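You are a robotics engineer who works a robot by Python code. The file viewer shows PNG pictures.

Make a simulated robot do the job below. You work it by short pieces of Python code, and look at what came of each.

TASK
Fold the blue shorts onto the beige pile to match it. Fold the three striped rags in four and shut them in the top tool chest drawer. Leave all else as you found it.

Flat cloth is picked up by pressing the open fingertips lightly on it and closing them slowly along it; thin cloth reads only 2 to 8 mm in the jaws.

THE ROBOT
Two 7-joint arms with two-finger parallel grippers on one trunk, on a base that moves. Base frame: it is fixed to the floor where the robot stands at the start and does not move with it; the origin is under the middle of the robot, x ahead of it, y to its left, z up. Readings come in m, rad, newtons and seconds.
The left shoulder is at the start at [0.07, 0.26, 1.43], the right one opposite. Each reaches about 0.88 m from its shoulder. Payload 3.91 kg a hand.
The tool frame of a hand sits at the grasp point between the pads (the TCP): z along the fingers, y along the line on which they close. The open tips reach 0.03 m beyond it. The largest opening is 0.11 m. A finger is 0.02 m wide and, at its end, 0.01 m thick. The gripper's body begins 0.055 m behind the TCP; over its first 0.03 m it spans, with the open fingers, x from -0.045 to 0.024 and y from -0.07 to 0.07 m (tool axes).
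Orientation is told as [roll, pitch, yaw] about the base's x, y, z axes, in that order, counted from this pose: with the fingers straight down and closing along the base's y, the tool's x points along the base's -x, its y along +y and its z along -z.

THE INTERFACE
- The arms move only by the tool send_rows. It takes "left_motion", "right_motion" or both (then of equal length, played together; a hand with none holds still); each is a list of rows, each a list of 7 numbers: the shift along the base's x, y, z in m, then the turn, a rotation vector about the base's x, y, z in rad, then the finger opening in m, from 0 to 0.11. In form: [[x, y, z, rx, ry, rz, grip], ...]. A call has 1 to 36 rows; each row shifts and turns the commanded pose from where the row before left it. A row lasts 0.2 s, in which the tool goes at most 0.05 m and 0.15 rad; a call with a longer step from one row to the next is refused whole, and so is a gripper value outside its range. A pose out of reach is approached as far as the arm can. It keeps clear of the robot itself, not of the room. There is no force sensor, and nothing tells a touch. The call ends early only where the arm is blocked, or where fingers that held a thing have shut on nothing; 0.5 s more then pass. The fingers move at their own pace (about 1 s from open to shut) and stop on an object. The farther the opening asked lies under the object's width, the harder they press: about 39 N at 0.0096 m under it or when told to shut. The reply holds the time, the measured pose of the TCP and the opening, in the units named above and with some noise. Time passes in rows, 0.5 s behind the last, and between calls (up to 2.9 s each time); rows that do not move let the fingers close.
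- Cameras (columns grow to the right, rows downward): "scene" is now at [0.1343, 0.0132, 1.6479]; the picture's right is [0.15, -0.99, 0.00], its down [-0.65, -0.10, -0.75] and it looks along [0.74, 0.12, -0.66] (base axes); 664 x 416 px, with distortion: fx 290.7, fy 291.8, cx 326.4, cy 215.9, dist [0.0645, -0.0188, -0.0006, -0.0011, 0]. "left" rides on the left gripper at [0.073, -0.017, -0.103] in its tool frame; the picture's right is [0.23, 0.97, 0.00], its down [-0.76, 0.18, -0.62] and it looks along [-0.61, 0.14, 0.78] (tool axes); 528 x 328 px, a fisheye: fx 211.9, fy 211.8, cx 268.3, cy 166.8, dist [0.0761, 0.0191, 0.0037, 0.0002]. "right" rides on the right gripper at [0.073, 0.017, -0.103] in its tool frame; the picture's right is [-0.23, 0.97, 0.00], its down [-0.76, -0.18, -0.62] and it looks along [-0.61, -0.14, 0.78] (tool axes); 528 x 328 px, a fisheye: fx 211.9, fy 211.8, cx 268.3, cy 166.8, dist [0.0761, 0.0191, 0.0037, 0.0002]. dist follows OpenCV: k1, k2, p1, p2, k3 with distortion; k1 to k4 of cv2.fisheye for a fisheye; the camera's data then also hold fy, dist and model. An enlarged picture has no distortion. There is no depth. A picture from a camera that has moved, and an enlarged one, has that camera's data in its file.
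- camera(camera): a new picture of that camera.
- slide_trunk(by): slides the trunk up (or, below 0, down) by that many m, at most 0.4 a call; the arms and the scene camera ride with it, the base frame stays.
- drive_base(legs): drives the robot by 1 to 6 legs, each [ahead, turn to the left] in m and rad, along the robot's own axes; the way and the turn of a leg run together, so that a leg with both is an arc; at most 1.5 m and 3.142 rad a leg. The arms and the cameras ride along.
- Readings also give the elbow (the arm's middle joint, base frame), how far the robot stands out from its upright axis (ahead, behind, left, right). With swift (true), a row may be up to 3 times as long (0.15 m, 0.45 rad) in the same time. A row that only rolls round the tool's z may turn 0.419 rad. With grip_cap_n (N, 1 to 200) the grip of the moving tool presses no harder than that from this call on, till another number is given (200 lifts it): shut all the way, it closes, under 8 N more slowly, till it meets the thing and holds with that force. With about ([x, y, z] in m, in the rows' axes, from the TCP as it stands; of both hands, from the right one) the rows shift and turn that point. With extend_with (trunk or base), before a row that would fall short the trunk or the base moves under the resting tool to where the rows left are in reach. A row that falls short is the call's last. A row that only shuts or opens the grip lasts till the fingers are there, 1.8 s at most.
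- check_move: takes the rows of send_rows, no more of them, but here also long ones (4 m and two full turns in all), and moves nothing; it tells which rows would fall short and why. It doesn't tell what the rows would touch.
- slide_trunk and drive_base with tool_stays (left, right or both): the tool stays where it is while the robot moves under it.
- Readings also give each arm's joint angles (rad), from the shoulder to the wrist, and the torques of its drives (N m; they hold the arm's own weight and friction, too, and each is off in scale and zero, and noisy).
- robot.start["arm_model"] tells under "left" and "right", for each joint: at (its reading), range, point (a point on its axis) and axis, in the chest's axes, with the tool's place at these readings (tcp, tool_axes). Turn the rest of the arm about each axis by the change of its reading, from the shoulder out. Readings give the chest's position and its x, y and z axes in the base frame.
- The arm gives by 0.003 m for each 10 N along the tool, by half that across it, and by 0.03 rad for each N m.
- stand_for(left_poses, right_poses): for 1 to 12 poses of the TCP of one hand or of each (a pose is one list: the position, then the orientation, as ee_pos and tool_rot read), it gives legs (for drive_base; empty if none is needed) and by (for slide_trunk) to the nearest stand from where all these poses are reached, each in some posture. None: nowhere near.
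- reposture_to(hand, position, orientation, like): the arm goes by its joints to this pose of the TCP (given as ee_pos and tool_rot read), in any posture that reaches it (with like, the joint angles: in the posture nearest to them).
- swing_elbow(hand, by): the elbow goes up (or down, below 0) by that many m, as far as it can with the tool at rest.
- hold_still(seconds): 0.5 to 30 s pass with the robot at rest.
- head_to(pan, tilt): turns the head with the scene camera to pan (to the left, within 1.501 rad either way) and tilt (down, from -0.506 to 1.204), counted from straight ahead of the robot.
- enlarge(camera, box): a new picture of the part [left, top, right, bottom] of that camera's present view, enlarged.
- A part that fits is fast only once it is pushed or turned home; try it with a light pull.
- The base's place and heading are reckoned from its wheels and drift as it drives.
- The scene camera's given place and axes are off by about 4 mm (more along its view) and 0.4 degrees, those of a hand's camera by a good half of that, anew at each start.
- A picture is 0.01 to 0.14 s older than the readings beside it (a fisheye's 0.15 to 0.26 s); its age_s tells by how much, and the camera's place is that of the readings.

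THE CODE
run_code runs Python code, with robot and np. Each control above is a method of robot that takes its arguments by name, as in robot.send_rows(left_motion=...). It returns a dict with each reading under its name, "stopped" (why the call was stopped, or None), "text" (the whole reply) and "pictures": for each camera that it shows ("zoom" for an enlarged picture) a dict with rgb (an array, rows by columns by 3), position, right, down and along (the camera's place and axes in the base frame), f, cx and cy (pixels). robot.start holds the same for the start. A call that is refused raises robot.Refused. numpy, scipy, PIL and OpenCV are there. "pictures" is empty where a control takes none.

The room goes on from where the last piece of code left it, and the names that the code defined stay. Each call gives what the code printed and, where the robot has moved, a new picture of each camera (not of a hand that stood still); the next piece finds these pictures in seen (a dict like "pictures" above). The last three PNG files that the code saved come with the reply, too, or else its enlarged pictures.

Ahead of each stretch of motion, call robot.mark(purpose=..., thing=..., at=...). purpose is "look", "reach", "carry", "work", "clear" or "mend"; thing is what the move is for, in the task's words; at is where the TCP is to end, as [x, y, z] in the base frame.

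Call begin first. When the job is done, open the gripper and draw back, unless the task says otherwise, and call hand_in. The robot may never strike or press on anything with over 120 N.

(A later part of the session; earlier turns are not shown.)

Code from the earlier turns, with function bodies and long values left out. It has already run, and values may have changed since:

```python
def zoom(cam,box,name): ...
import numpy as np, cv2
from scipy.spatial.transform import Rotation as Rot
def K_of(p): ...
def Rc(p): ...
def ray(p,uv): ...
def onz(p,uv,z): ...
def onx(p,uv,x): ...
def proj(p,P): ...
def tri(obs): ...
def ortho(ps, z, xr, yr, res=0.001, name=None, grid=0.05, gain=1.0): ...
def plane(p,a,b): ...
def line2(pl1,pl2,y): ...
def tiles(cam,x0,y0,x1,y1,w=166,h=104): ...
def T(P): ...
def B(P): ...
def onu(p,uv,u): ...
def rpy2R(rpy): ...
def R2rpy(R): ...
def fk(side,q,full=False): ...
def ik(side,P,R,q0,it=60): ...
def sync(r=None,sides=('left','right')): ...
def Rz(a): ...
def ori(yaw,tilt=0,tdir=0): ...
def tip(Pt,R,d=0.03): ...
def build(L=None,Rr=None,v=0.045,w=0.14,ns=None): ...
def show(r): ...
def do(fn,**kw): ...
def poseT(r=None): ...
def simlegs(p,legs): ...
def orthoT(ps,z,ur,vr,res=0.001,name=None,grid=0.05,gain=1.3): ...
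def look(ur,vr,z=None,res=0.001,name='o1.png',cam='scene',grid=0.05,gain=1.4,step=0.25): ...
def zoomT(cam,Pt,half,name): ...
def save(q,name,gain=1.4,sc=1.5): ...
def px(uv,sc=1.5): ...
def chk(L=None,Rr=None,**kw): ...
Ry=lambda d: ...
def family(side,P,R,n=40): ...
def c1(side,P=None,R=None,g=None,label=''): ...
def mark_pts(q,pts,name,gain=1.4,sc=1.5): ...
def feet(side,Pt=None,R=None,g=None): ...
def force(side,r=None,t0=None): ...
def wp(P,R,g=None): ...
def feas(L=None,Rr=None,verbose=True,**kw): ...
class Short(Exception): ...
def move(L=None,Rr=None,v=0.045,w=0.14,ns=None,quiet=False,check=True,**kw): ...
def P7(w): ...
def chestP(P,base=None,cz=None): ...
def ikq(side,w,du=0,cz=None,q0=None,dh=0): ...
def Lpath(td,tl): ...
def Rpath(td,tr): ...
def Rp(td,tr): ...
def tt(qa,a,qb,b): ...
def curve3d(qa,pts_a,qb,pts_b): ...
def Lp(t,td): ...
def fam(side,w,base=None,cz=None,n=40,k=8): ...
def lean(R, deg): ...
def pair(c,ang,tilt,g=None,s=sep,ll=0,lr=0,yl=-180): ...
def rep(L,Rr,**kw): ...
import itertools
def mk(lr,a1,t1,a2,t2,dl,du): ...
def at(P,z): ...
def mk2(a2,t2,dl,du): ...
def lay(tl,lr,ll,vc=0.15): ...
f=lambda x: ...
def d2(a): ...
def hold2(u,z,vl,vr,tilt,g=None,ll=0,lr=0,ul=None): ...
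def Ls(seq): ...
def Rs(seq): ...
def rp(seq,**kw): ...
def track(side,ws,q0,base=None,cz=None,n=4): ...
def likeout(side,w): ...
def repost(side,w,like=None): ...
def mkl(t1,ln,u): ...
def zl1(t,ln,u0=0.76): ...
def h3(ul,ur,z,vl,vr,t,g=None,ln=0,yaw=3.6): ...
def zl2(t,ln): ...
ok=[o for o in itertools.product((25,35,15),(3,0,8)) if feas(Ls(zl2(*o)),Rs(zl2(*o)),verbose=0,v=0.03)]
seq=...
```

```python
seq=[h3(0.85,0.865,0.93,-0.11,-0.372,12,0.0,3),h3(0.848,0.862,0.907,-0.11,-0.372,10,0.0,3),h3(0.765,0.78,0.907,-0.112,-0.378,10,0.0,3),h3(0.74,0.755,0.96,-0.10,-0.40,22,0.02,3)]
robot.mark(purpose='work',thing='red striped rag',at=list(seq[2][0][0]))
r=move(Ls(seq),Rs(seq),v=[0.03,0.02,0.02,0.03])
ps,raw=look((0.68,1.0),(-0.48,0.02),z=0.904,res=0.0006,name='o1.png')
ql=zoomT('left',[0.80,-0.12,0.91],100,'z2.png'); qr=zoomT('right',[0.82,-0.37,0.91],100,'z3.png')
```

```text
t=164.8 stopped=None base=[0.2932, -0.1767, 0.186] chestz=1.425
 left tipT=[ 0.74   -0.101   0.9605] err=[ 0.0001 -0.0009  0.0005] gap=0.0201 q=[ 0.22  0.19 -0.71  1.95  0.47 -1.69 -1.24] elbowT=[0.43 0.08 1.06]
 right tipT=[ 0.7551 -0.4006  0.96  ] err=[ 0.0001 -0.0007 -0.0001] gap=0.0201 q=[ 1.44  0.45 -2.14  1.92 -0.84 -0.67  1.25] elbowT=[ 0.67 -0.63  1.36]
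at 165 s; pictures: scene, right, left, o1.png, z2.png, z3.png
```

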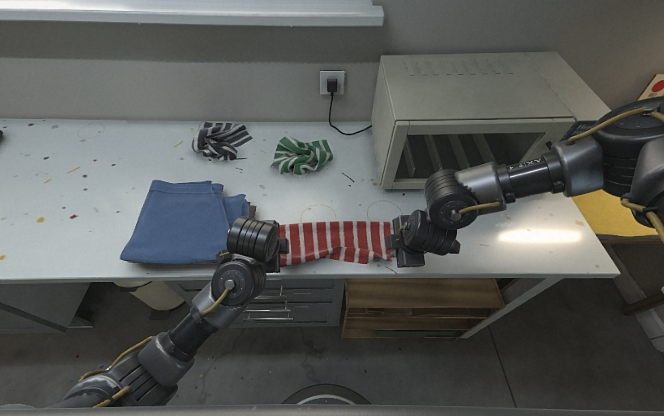

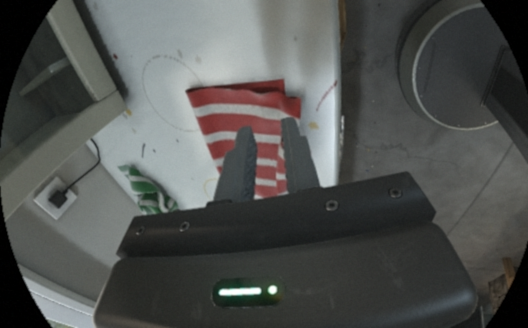

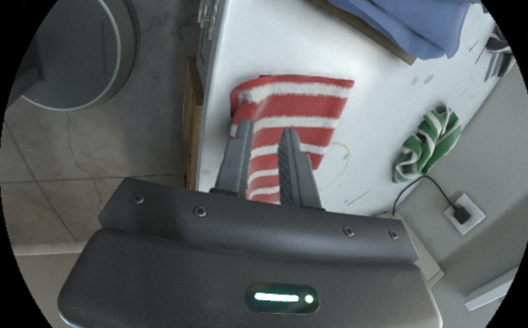

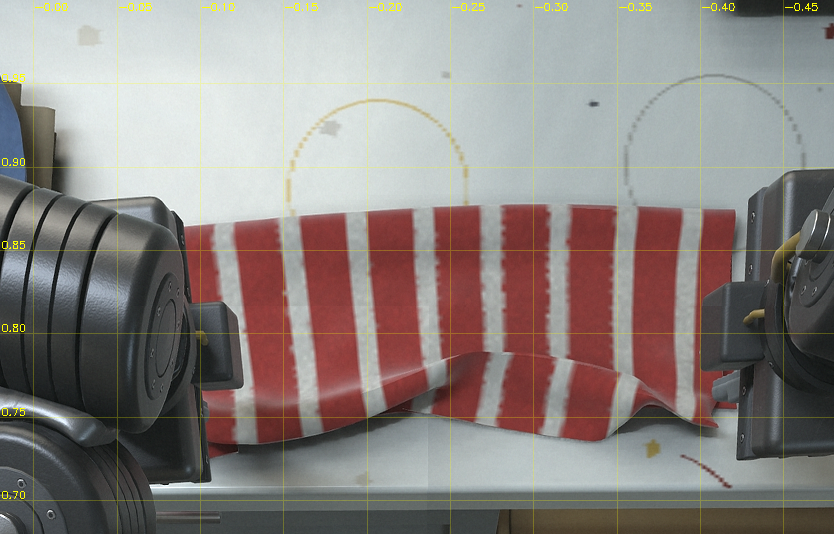

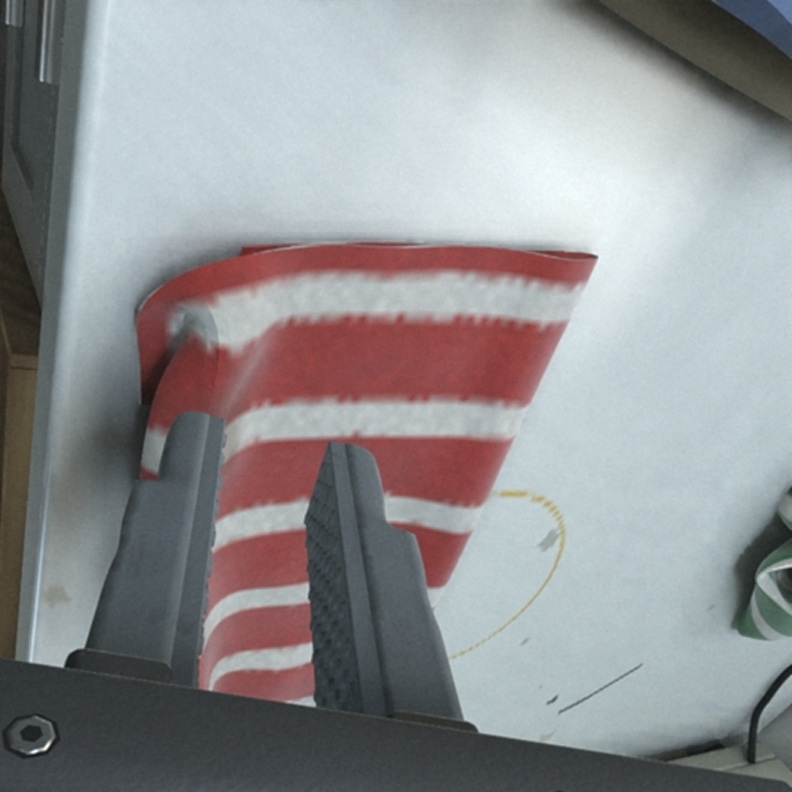

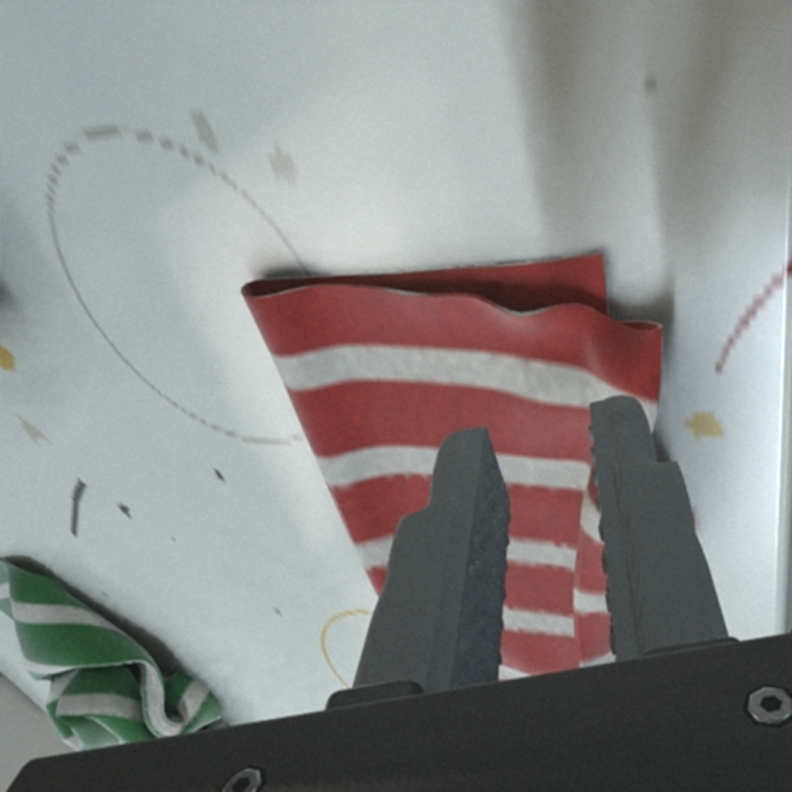

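```python
def h4(ul,ur,z,vl,vr,t,g=None,yr=0,yaw=0,ln=0,zr=None):
    def o(y,s): return Rot.from_rotvec(B([s*np.radians(ln),0,0])).as_matrix()@ori(y+yaw,t,yaw)
    return wp(np.array([ul,vl,z]),o(0,-1),g),wp(np.array([ur,vr,z if zr is None else zr]),o(yr,1),g)
for yr in (0,179):
  for t in (20,28):
    seq=[h4(0.735,0.745,0.955,-0.095,-0.385,t,0.05,yr),h4(0.74,0.745,0.903,-0.095,-0.385,t,0.05,yr),h4(0.79,0.79,1.05,-0.095,-0.385,40,0.0,yr),h4(0.80,0.80,1.2,-0.095,-0.385,50,0.0,yr),h4(0.94,0.94,1.04,-0.095,-0.385,45,0.0,yr),h4(0.79,0.79,0.915,-0.095,-0.385,30,0.0,yr)]
    print(yr,t,rp(seq,v=0.05,w=0.149))
```

```text
0 20 right hand would fall short: row 16, 17, 18, 19 (row 16: joint 5, 7 at its end; short by 0.048 m and 0.105 rad; AP)
0 28 right hand would fall short: row 16, 17, 18, 19, 20 (row 16: joint 5, 7 at its end; short by 0.013 m and 0.017 rad; AP)
179 20 every row is in reach
179 28 every row is in reach
at 165 s; pictures: scene
```

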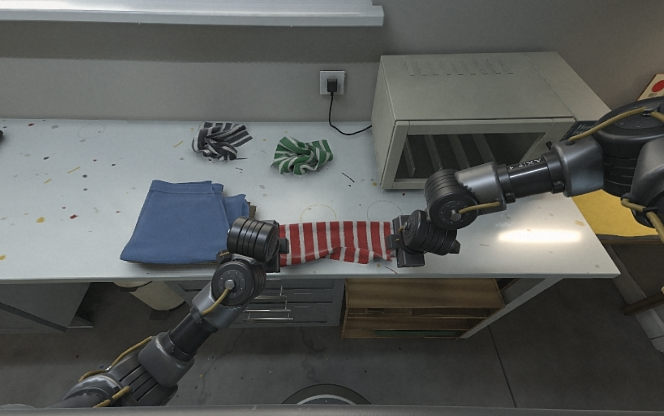

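```python
seq=[h4(0.725,0.735,0.95,-0.095,-0.385,20,0.06,179)]
robot.mark(purpose='mend',thing='red striped rag',at=list(seq[0][0][0]))
r=move(Ls(seq),Rs(seq),v=0.05,w=0.149)
ps,raw=look((0.68,1.0),(-0.48,0.02),z=0.904,res=0.0006,name='o1.png')
ql=zoomT('left',[0.75,-0.10,0.905],100,'z2.png'); qr=zoomT('right',[0.75,-0.385,0.905],100,'z3.png')
```

```text
t=167.6 stopped=None base=[0.2933, -0.1767, 0.186] chestz=1.425
 left tipT=[ 0.726  -0.0957  0.9498] err=[ 0.0011 -0.0006 -0.0002] gap=0.0601 q=[ 0.34  0.28 -0.99  1.92  0.92 -1.75  0.11] elbowT=[0.47 0.11 1.08]
 right tipT=[ 0.735  -0.3856  0.9491] err=[ 0.0001 -0.0007 -0.0009] gap=0.0601 q=[ 1.45  0.31 -2.19  1.91 -0.96 -0.66 -0.03] elbowT=[ 0.69 -0.58  1.36]
at 168 s; pictures: scene, right, left, o1.png, z2.png, z3.png
```

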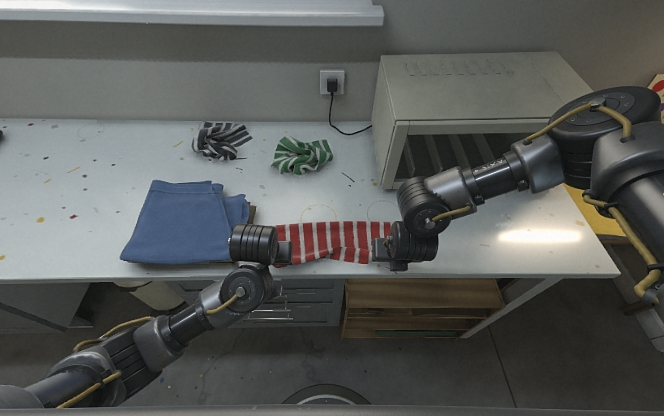

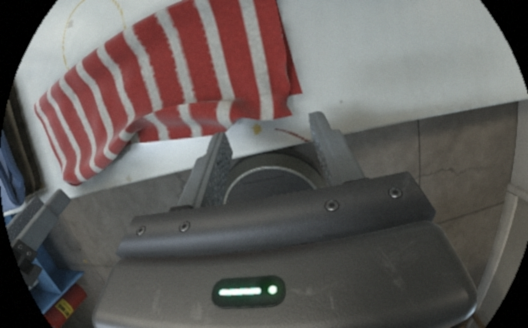

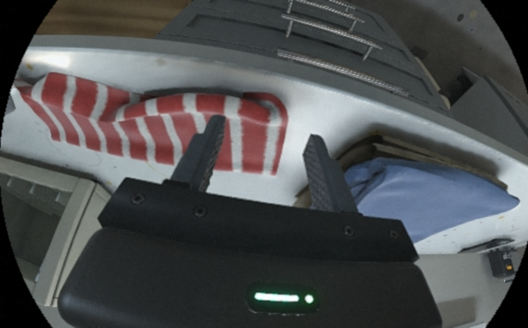

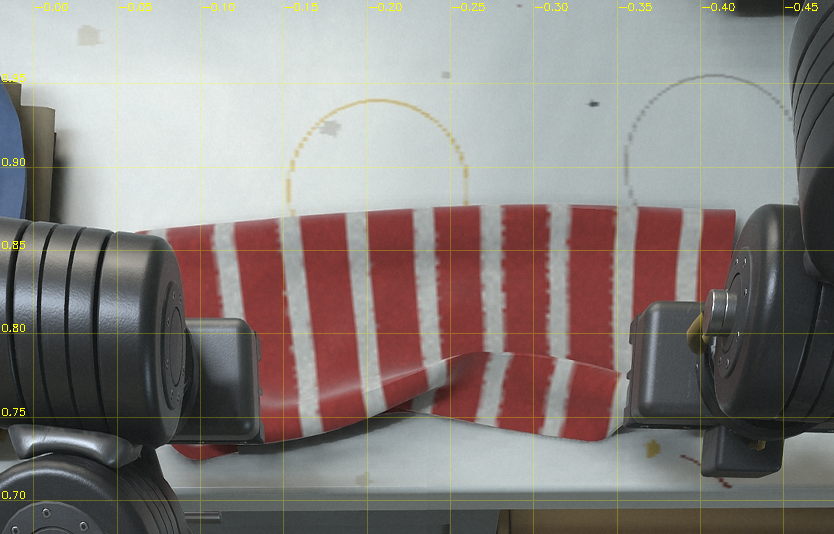

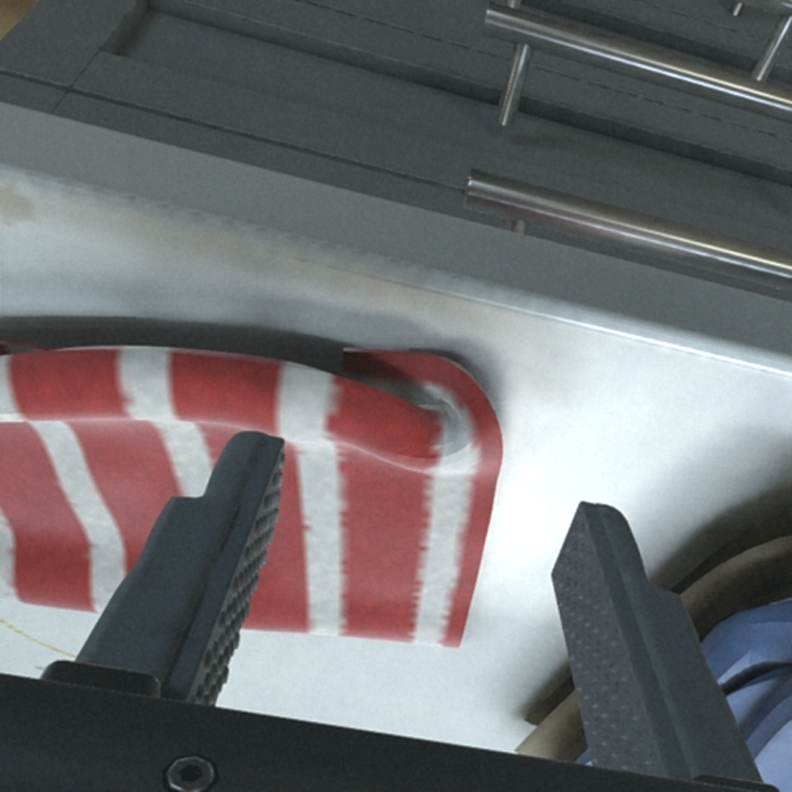

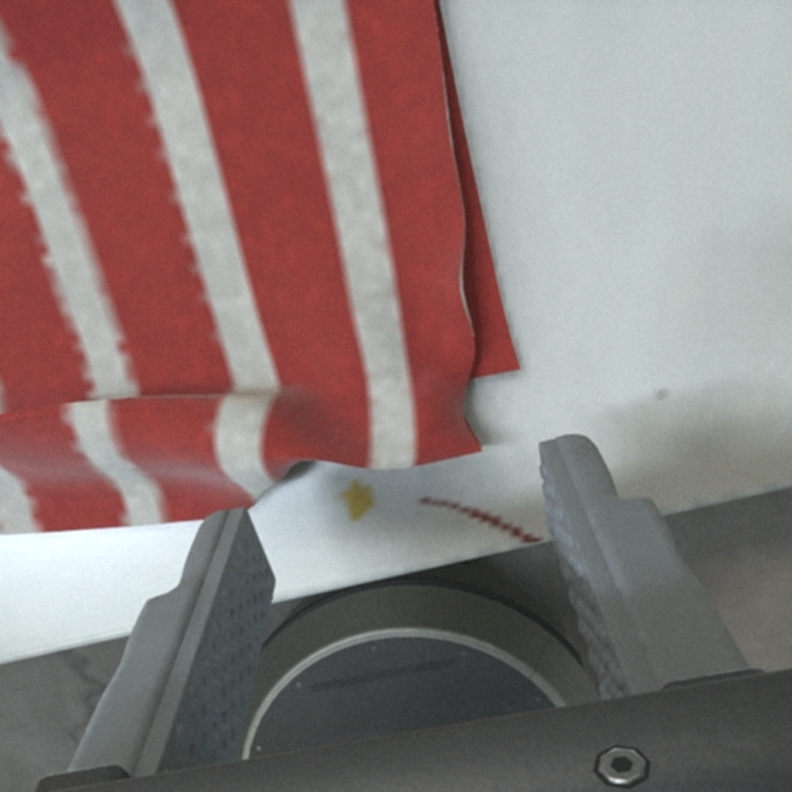

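```python
for p,z in [((343,350),0.903),((420,349),0.903),((485,392),0.905),((500,450),0.91),((420,385),0.904),((380,385),0.904)]: print('L',p,T(onz(ql,px(p),z)))
for p,z in [((480,451),0.905),((518,370),0.902),((472,378),0.902),((395,468),0.904),((310,461),0.91),((250,505),0.903)]: print('R',p,T(onz(qr,px(p),z)))
```

```text
L (343, 350) [ 0.7319 -0.1197  0.903 ]
L (420, 349) [ 0.7264 -0.1017  0.903 ]
L (485, 392) [ 0.7328 -0.0835  0.905 ]
L (500, 450) [ 0.746  -0.0755  0.91  ]
L (420, 385) [ 0.7361 -0.0996  0.904 ]
L (380, 385) [ 0.739  -0.1093  0.904 ]
R (480, 451) [ 0.739  -0.4042  0.905 ]
R (518, 370) [ 0.7563 -0.4174  0.902 ]
R (472, 378) [ 0.7571 -0.4057  0.902 ]
R (395, 468) [ 0.7395 -0.3814  0.904 ]
R (310, 461) [ 0.7467 -0.3609  0.91  ]
R (250, 505) [ 0.7385 -0.3397  0.903 ]
at 168 s; pictures: none, as the robot has not moved
```

```python
def pin(z,g): return (h4(0.739,0.752,z,-0.099,-0.381,20,None,179)[0][:2]+(g,),h4(0.739,0.752,z,-0.099,-0.381,20,None,179)[1][:2]+(g,))
seq=[pin(0.92,0.028),pin(0.9008,0.028)]
robot.mark(purpose='mend',thing='red striped rag',at=list(seq[1][0][0]))
r=move(Ls(seq),Rs(seq),v=[0.02,0.008])
seq=[pin(0.9008,0.0)]
r=move(Ls(seq),Rs(seq),ns=[3])
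ql=zoomT('left',[0.74,-0.10,0.91],80,'z2.png'); qr=zoomT('right',[0.75,-0.385,0.91],80,'z3.png')
```

```text
t=169.1 stopped=None base=[0.2933, -0.1767, 0.186] chestz=1.424
 left tipT=[ 0.7392 -0.0999  0.9044] err=[ 0.0002 -0.0008  0.0036] gap=0.0282 q=[ 0.21  0.12 -0.77  1.75  0.9  -1.56 -0.11] elbowT=[0.43 0.06 1.06]
 right tipT=[ 0.7521 -0.381   0.905 ] err=[-0.0001 -0.      0.0041] gap=0.0282 q=[ 1.33  0.31 -2.14  1.73 -0.87 -0.67 -0.21] elbowT=[ 0.68 -0.58  1.32]
t=171.1 stopped=None base=[0.2932, -0.1767, 0.186] chestz=1.424
 left tipT=[ 0.7392 -0.1025  0.9052] err=[ 0.0005 -0.0032  0.0043] gap=0.0028 q=[ 0.21  0.12 -0.76  1.75  0.89 -1.55 -0.12] elbowT=[0.43 0.05 1.06]
 right tipT=[ 0.7519 -0.3797  0.9051] err=[-0.0005  0.0011  0.0042] gap=0.0065 q=[ 1.33  0.31 -2.14  1.73 -0.87 -0.67 -0.22] elbowT=[ 0.68 -0.58  1.32]
at 171 s; pictures: scene, right, left, z2.png, z3.png
```

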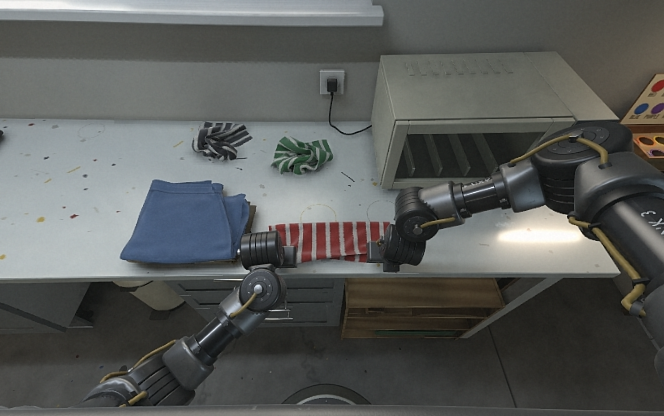

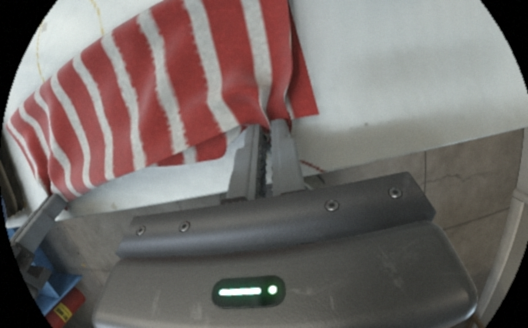

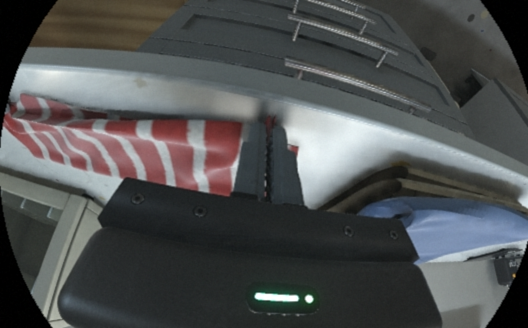

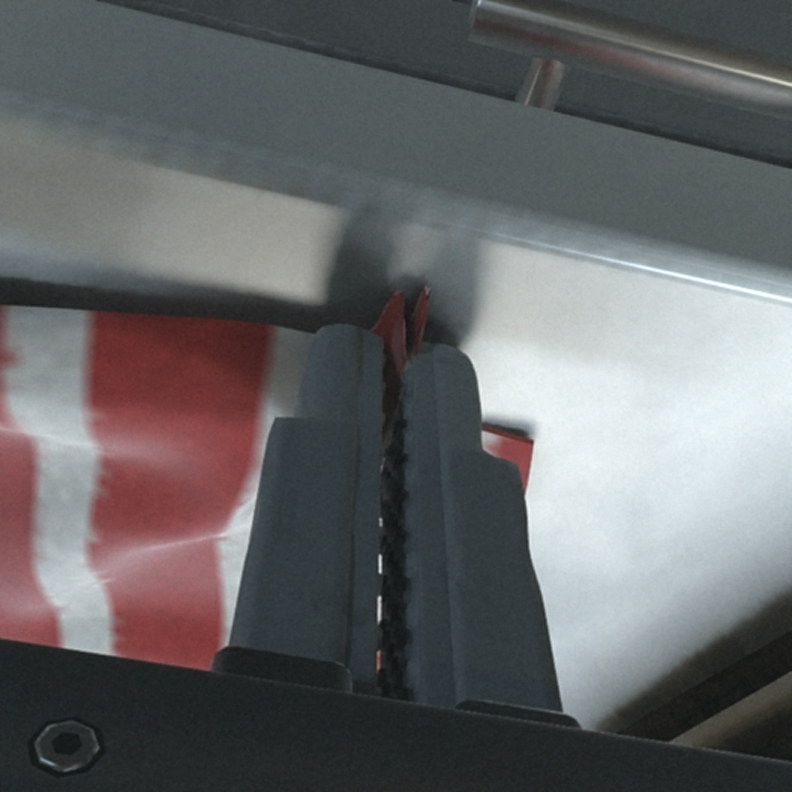

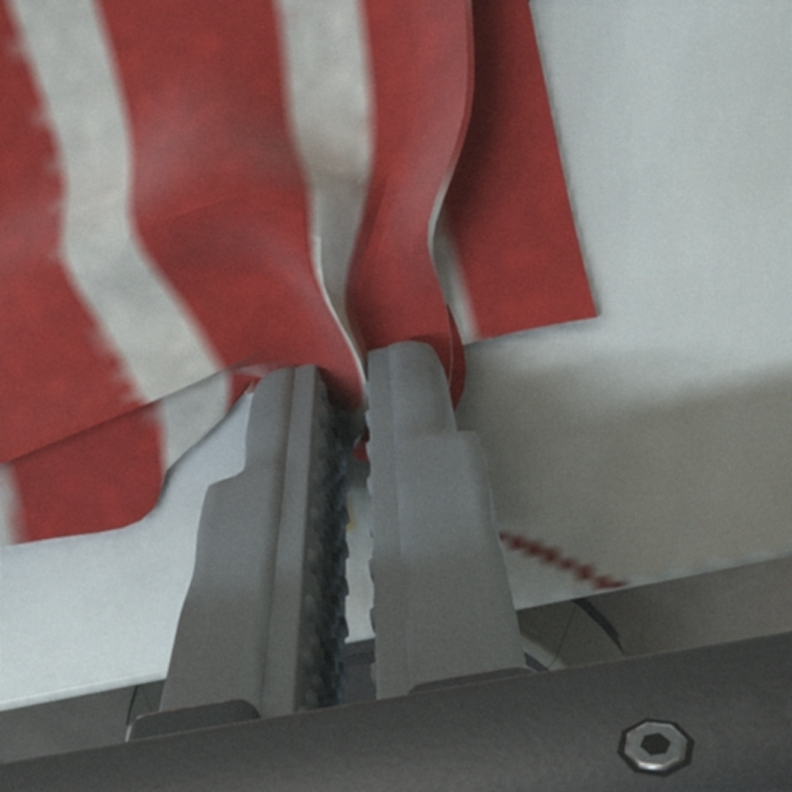

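```python
seq=[h4(0.745,0.755,0.94,-0.104,-0.378,22,0.0,179),h4(0.80,0.80,1.06,-0.10,-0.374,38,0.0,179),h4(0.80,0.80,1.215,-0.095,-0.369,50,0.0,179)]
robot.mark(purpose='mend',thing='red striped rag',at=list(seq[-1][0][0]))
r=move(Ls(seq),Rs(seq),v=0.04)
qa=zoomT('scene',[0.82,-0.23,1.06],110,'z1.png')
ql=zoomT('left',[0.82,-0.12,1.05],130,'z2.png'); qr=zoomT('right',[0.82,-0.35,1.05],130,'z3.png')
```

```text
t=174.3 stopped=None base=[0.2932, -0.1767, 0.186] chestz=1.424
 left tipT=[ 0.8011 -0.0961  1.2151] err=[ 0.0013 -0.001   0.0001] gap=0.0028 q=[ 1.01  0.48 -1.34  2.32  0.67 -1.95  0.74] elbowT=[0.62 0.18 1.24]
 right tipT=[ 0.7997 -0.3694  1.2148] err=[-0.0002 -0.0005 -0.0003] gap=0.0025 q=[ 2.09  0.05 -2.28  2.33 -1.27 -0.75  0.74] elbowT=[ 0.66 -0.49  1.59]
at 177 s; pictures: scene, right, left, z1.png, z2.png, z3.png
```

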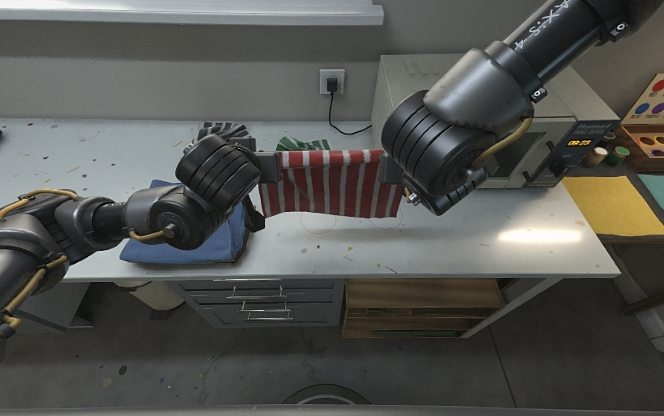

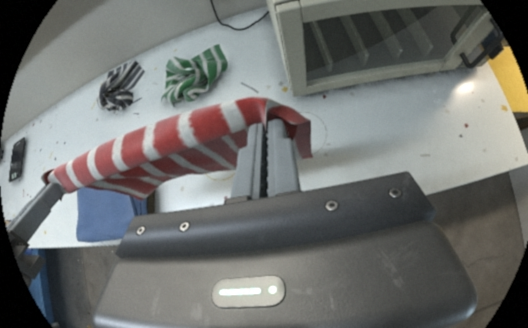

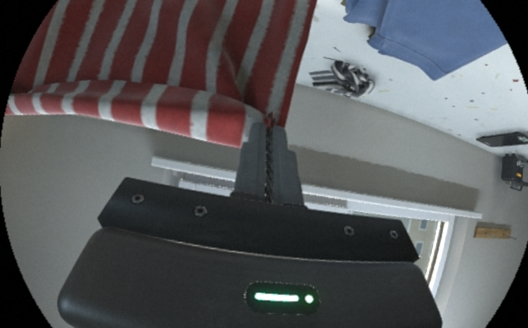

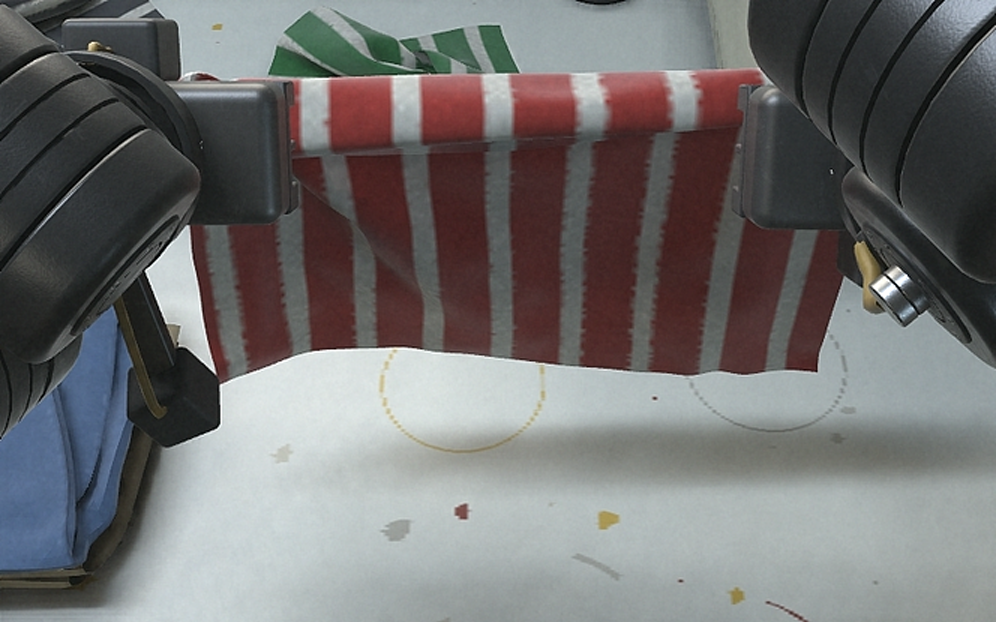

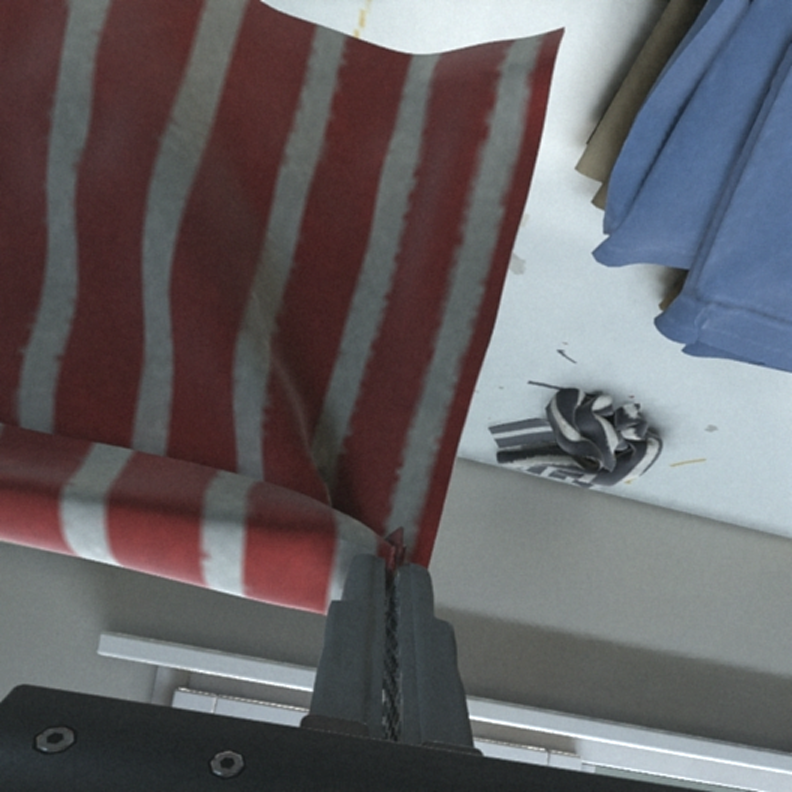

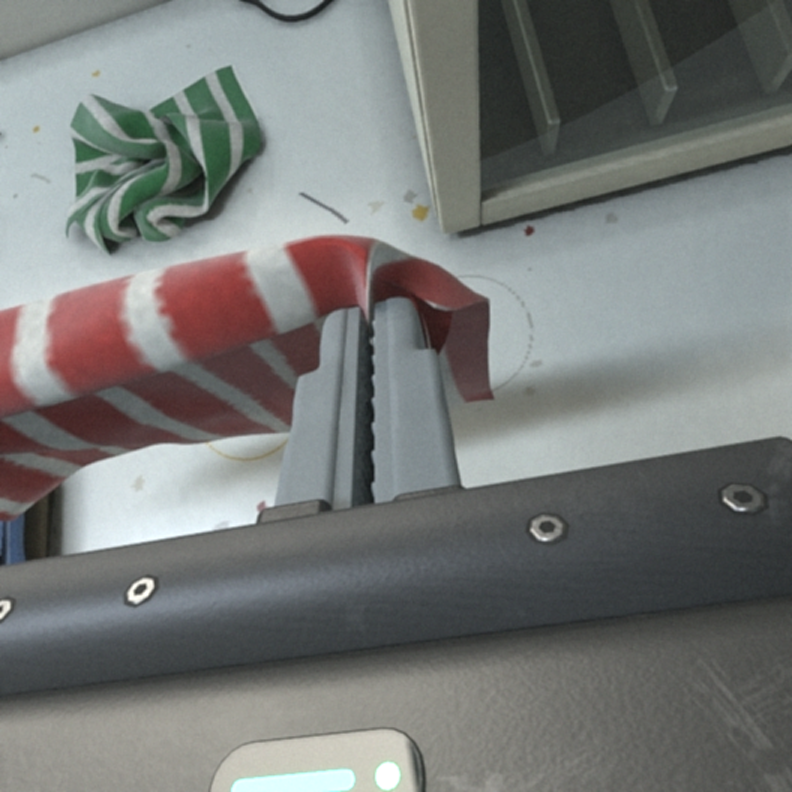

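```python
tt(qa,(218,383),ql,(565,28)); tt(qa,(817,371),qr,(493,399)); tt(qa,(680,71),qr,(268,245)); tt(qa,(680,130),qr,(295,326))
```

```text
[ 0.8327 -0.0625  0.978 ] miss 0.0033
[ 0.8198 -0.4097  1.0103] miss 0.0027
[ 0.864  -0.3235  1.1817] miss 0.0209
[ 0.8348 -0.3246  1.1712] miss 0.0235
at 177 s; pictures: none, as the robot has not moved
```

```python
VL,VR=-0.095,-0.368
def zl1(t,u0): return [h4(u0,u0,1.145,VL,VR,t,0.0,179),h4(u0+0.045,u0+0.045,1.10,VL,VR,t,0.0,179),h4(u0+0.115,u0+0.115,1.04,VL,VR,t,0.0,179),h4(0.925,0.925,0.985,VL,VR,40,0.0,179)]
ok=[o for o in itertools.product((40,45,35,50),(0.735,0.755)) if feas(Ls(zl1(*o)),Rs(zl1(*o)),verbose=0,v=0.03)]
print(ok)
seq=zl1(*ok[0])
robot.mark(purpose='work',thing='red striped rag',at=list(seq[-1][0][0]))
r=move(Ls(seq),Rs(seq),v=0.03)
ps,raw=look((0.68,1.08),(-0.48,0.02),z=0.903,res=0.0006,name='o1.png')
ql=zoomT('left',[0.9,-0.14,0.93],130,'z2.png'); qr=zoomT('right',[0.93,-0.35,0.93],130,'z3.png')
```

```text
[(40, 0.735), (40, 0.755), (45, 0.735), (45, 0.755), (50, 0.755)]
t=180.8 stopped=None base=[0.2933, -0.1767, 0.186] chestz=1.424
 left tipT=[ 0.9253 -0.0962  0.9858] err=[ 0.0005 -0.0011  0.0008] gap=0.0028 q=[ 0.4  -0.09 -0.38  1.48  0.53 -1.18 -0.15] elbowT=[ 0.5  -0.02  1.09]
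 right tipT=[ 0.925  -0.368   0.9844] err=[-0.     -0.     -0.0007] gap=0.0022 q=[ 1.46  0.24 -2.18  1.46 -0.65 -0.69 -0.43] elbowT=[ 0.69 -0.56  1.37]
at 181 s; pictures: scene, right, left, o1.png, z2.png, z3.png
```

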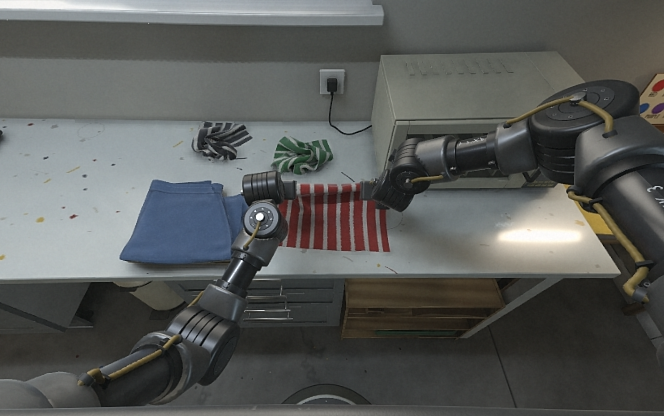

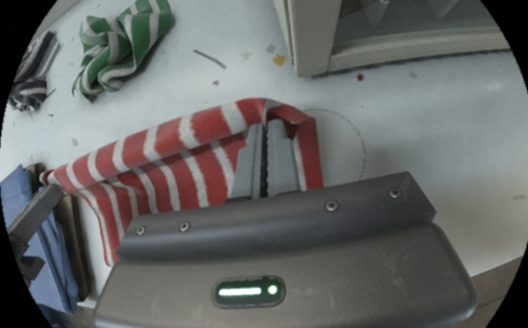

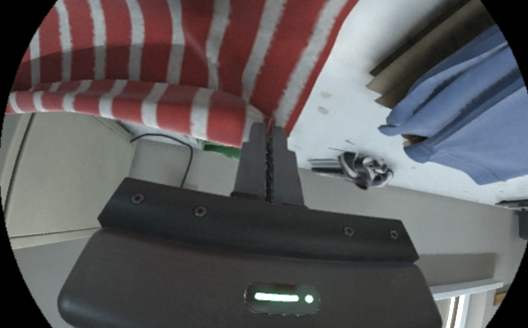

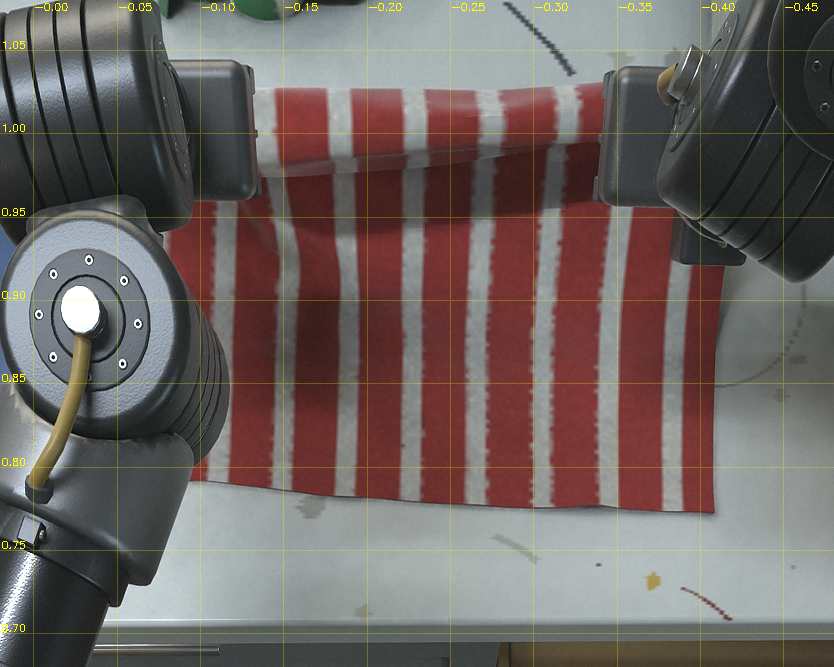

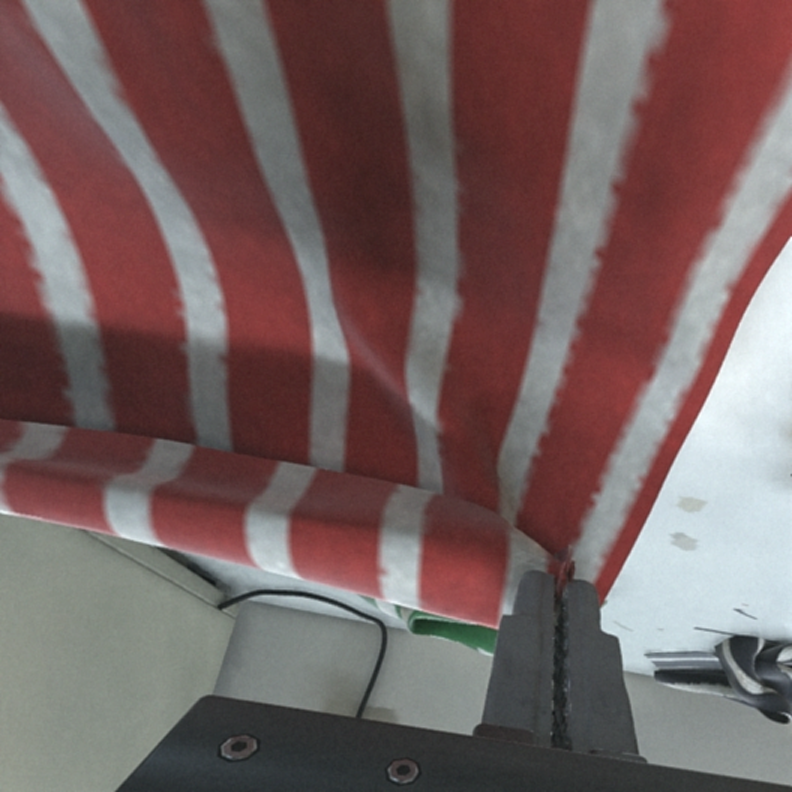

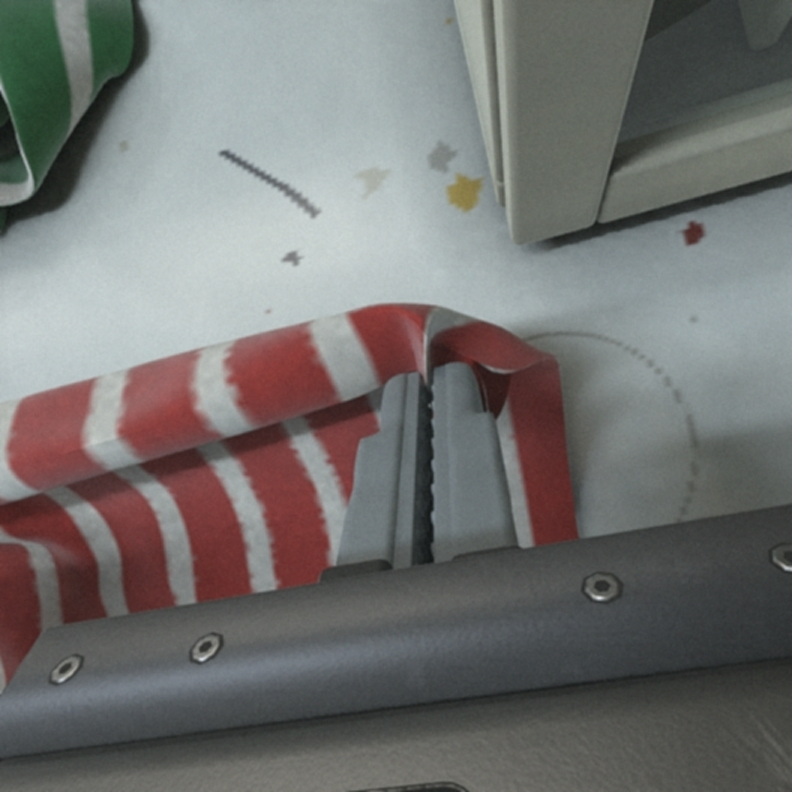

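```python
seq=[h4(0.895,0.888,0.978,VL,VR,36,0.0,179,-1),h4(0.85,0.838,0.958,VL,VR,30,0.0,179,-2.5),h4(0.812,0.794,0.925,VL-0.001,VR,24,0.0,179,-3.6)]
r=move(Ls(seq),Rs(seq),v=0.025)
ps,raw=look((0.68,1.0),(-0.48,0.02),z=0.904,res=0.0006,name='o1.png')
ql=zoomT('left',[0.80,-0.11,0.91],120,'z2.png'); qr=zoomT('right',[0.82,-0.37,0.91],120,'z3.png')
```

```text
t=182.9 stopped=None base=[0.2933, -0.1767, 0.186] chestz=1.425
 left tipT=[ 0.812  -0.0971  0.9254] err=[ 0.0001 -0.0011  0.0004] gap=0.0028 q=[ 0.26 -0.01 -0.5   1.64  0.62 -1.46 -0.17] elbowT=[0.45 0.01 1.07]
 right tipT=[ 0.7941 -0.3685  0.9245] err=[ 0.0001 -0.0004 -0.0005] gap=0.0025 q=[ 1.36  0.26 -2.12  1.65 -0.92 -0.66 -0.15] elbowT=[ 0.68 -0.56  1.33]
at 183 s; pictures: scene, right, left, o1.png, z2.png, z3.png
```

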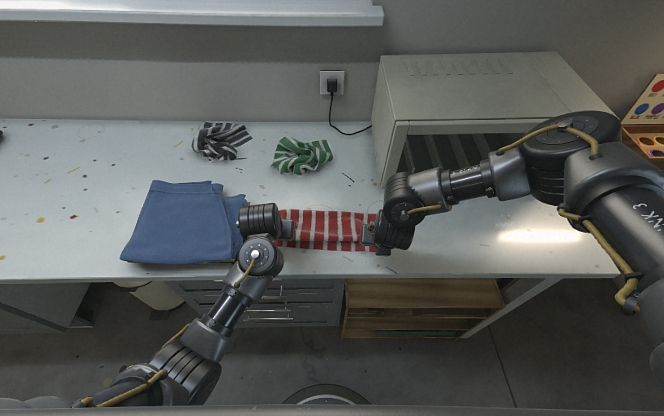

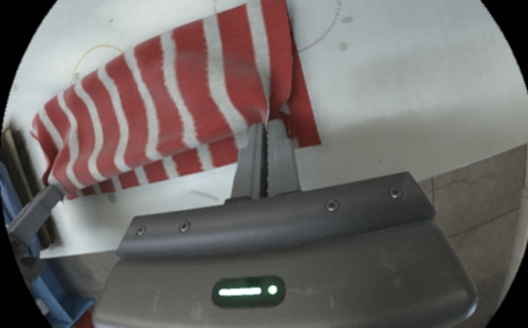

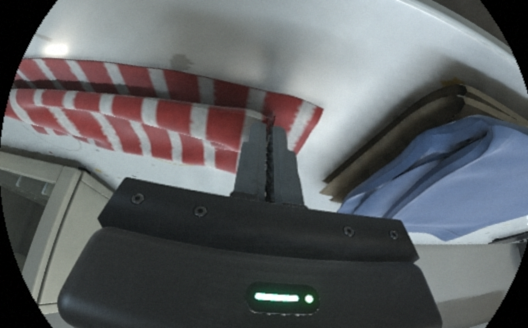

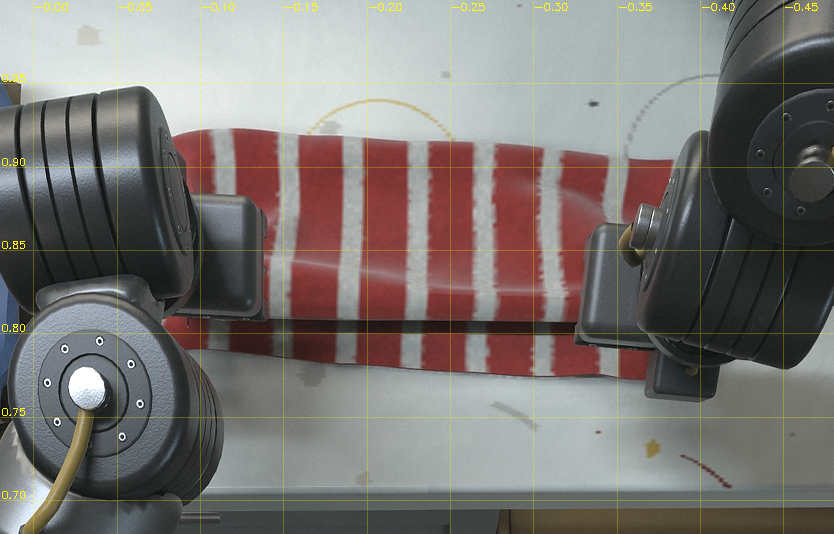

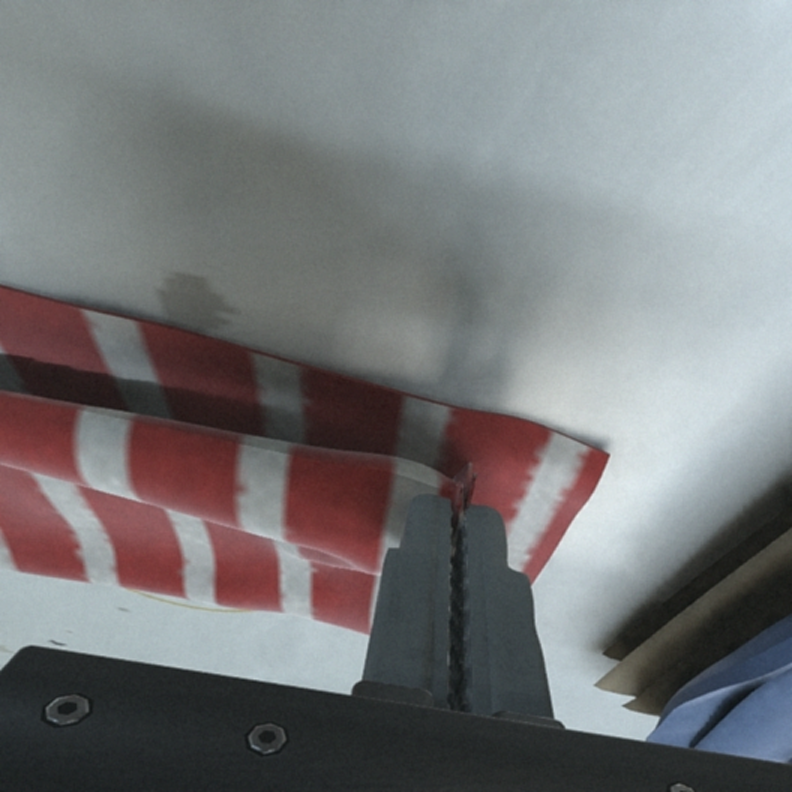

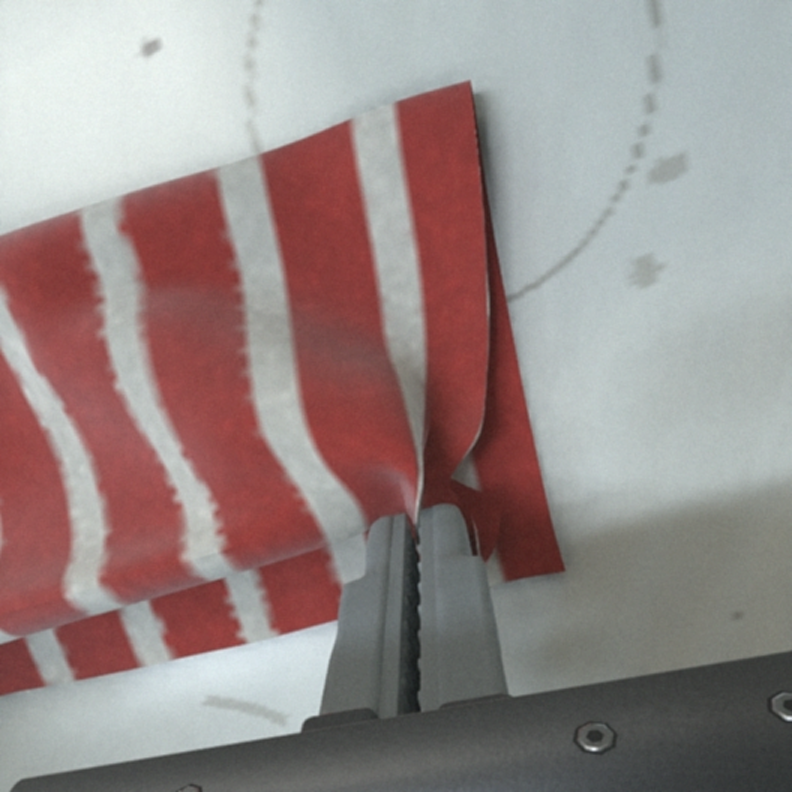

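```python
seq=[h4(0.81,0.792,0.925,VL-0.002,VR+0.001,22,0.035,179,-3.6),h4(0.77,0.76,0.99,VL+0.03,VR-0.04,28,0.05,179,-3.6)]
robot.mark(purpose='clear',thing='red striped rag',at=list(seq[-1][0][0]))
r=move(Ls(seq),Rs(seq),v=0.03,ns=[4,0])
ps,raw=look((0.68,1.0),(-0.48,0.02),z=0.904,res=0.0006,name='o1.png')
ql=zoomT('left',[0.83,-0.13,0.91],100,'z2.png'); qr=zoomT('right',[0.83,-0.35,0.91],100,'z3.png')
```

```text
t=184.8 stopped=None base=[0.2933, -0.1767, 0.186] chestz=1.425
 left tipT=[ 0.7695 -0.0654  0.9909] err=[-0.0003 -0.0006  0.0009] gap=0.0502 q=[ 0.27  0.26 -0.73  1.99  0.73 -1.66 -0.  ] elbowT=[0.45 0.11 1.07]
 right tipT=[ 0.7602 -0.4078  0.9895] err=[ 0.0002  0.0002 -0.0005] gap=0.0505 q=[ 1.48  0.36 -2.13  1.99 -1.09 -0.79  0.1 ] elbowT=[ 0.68 -0.6   1.38]
at 185 s; pictures: scene, right, left, o1.png, z2.png, z3.png
```

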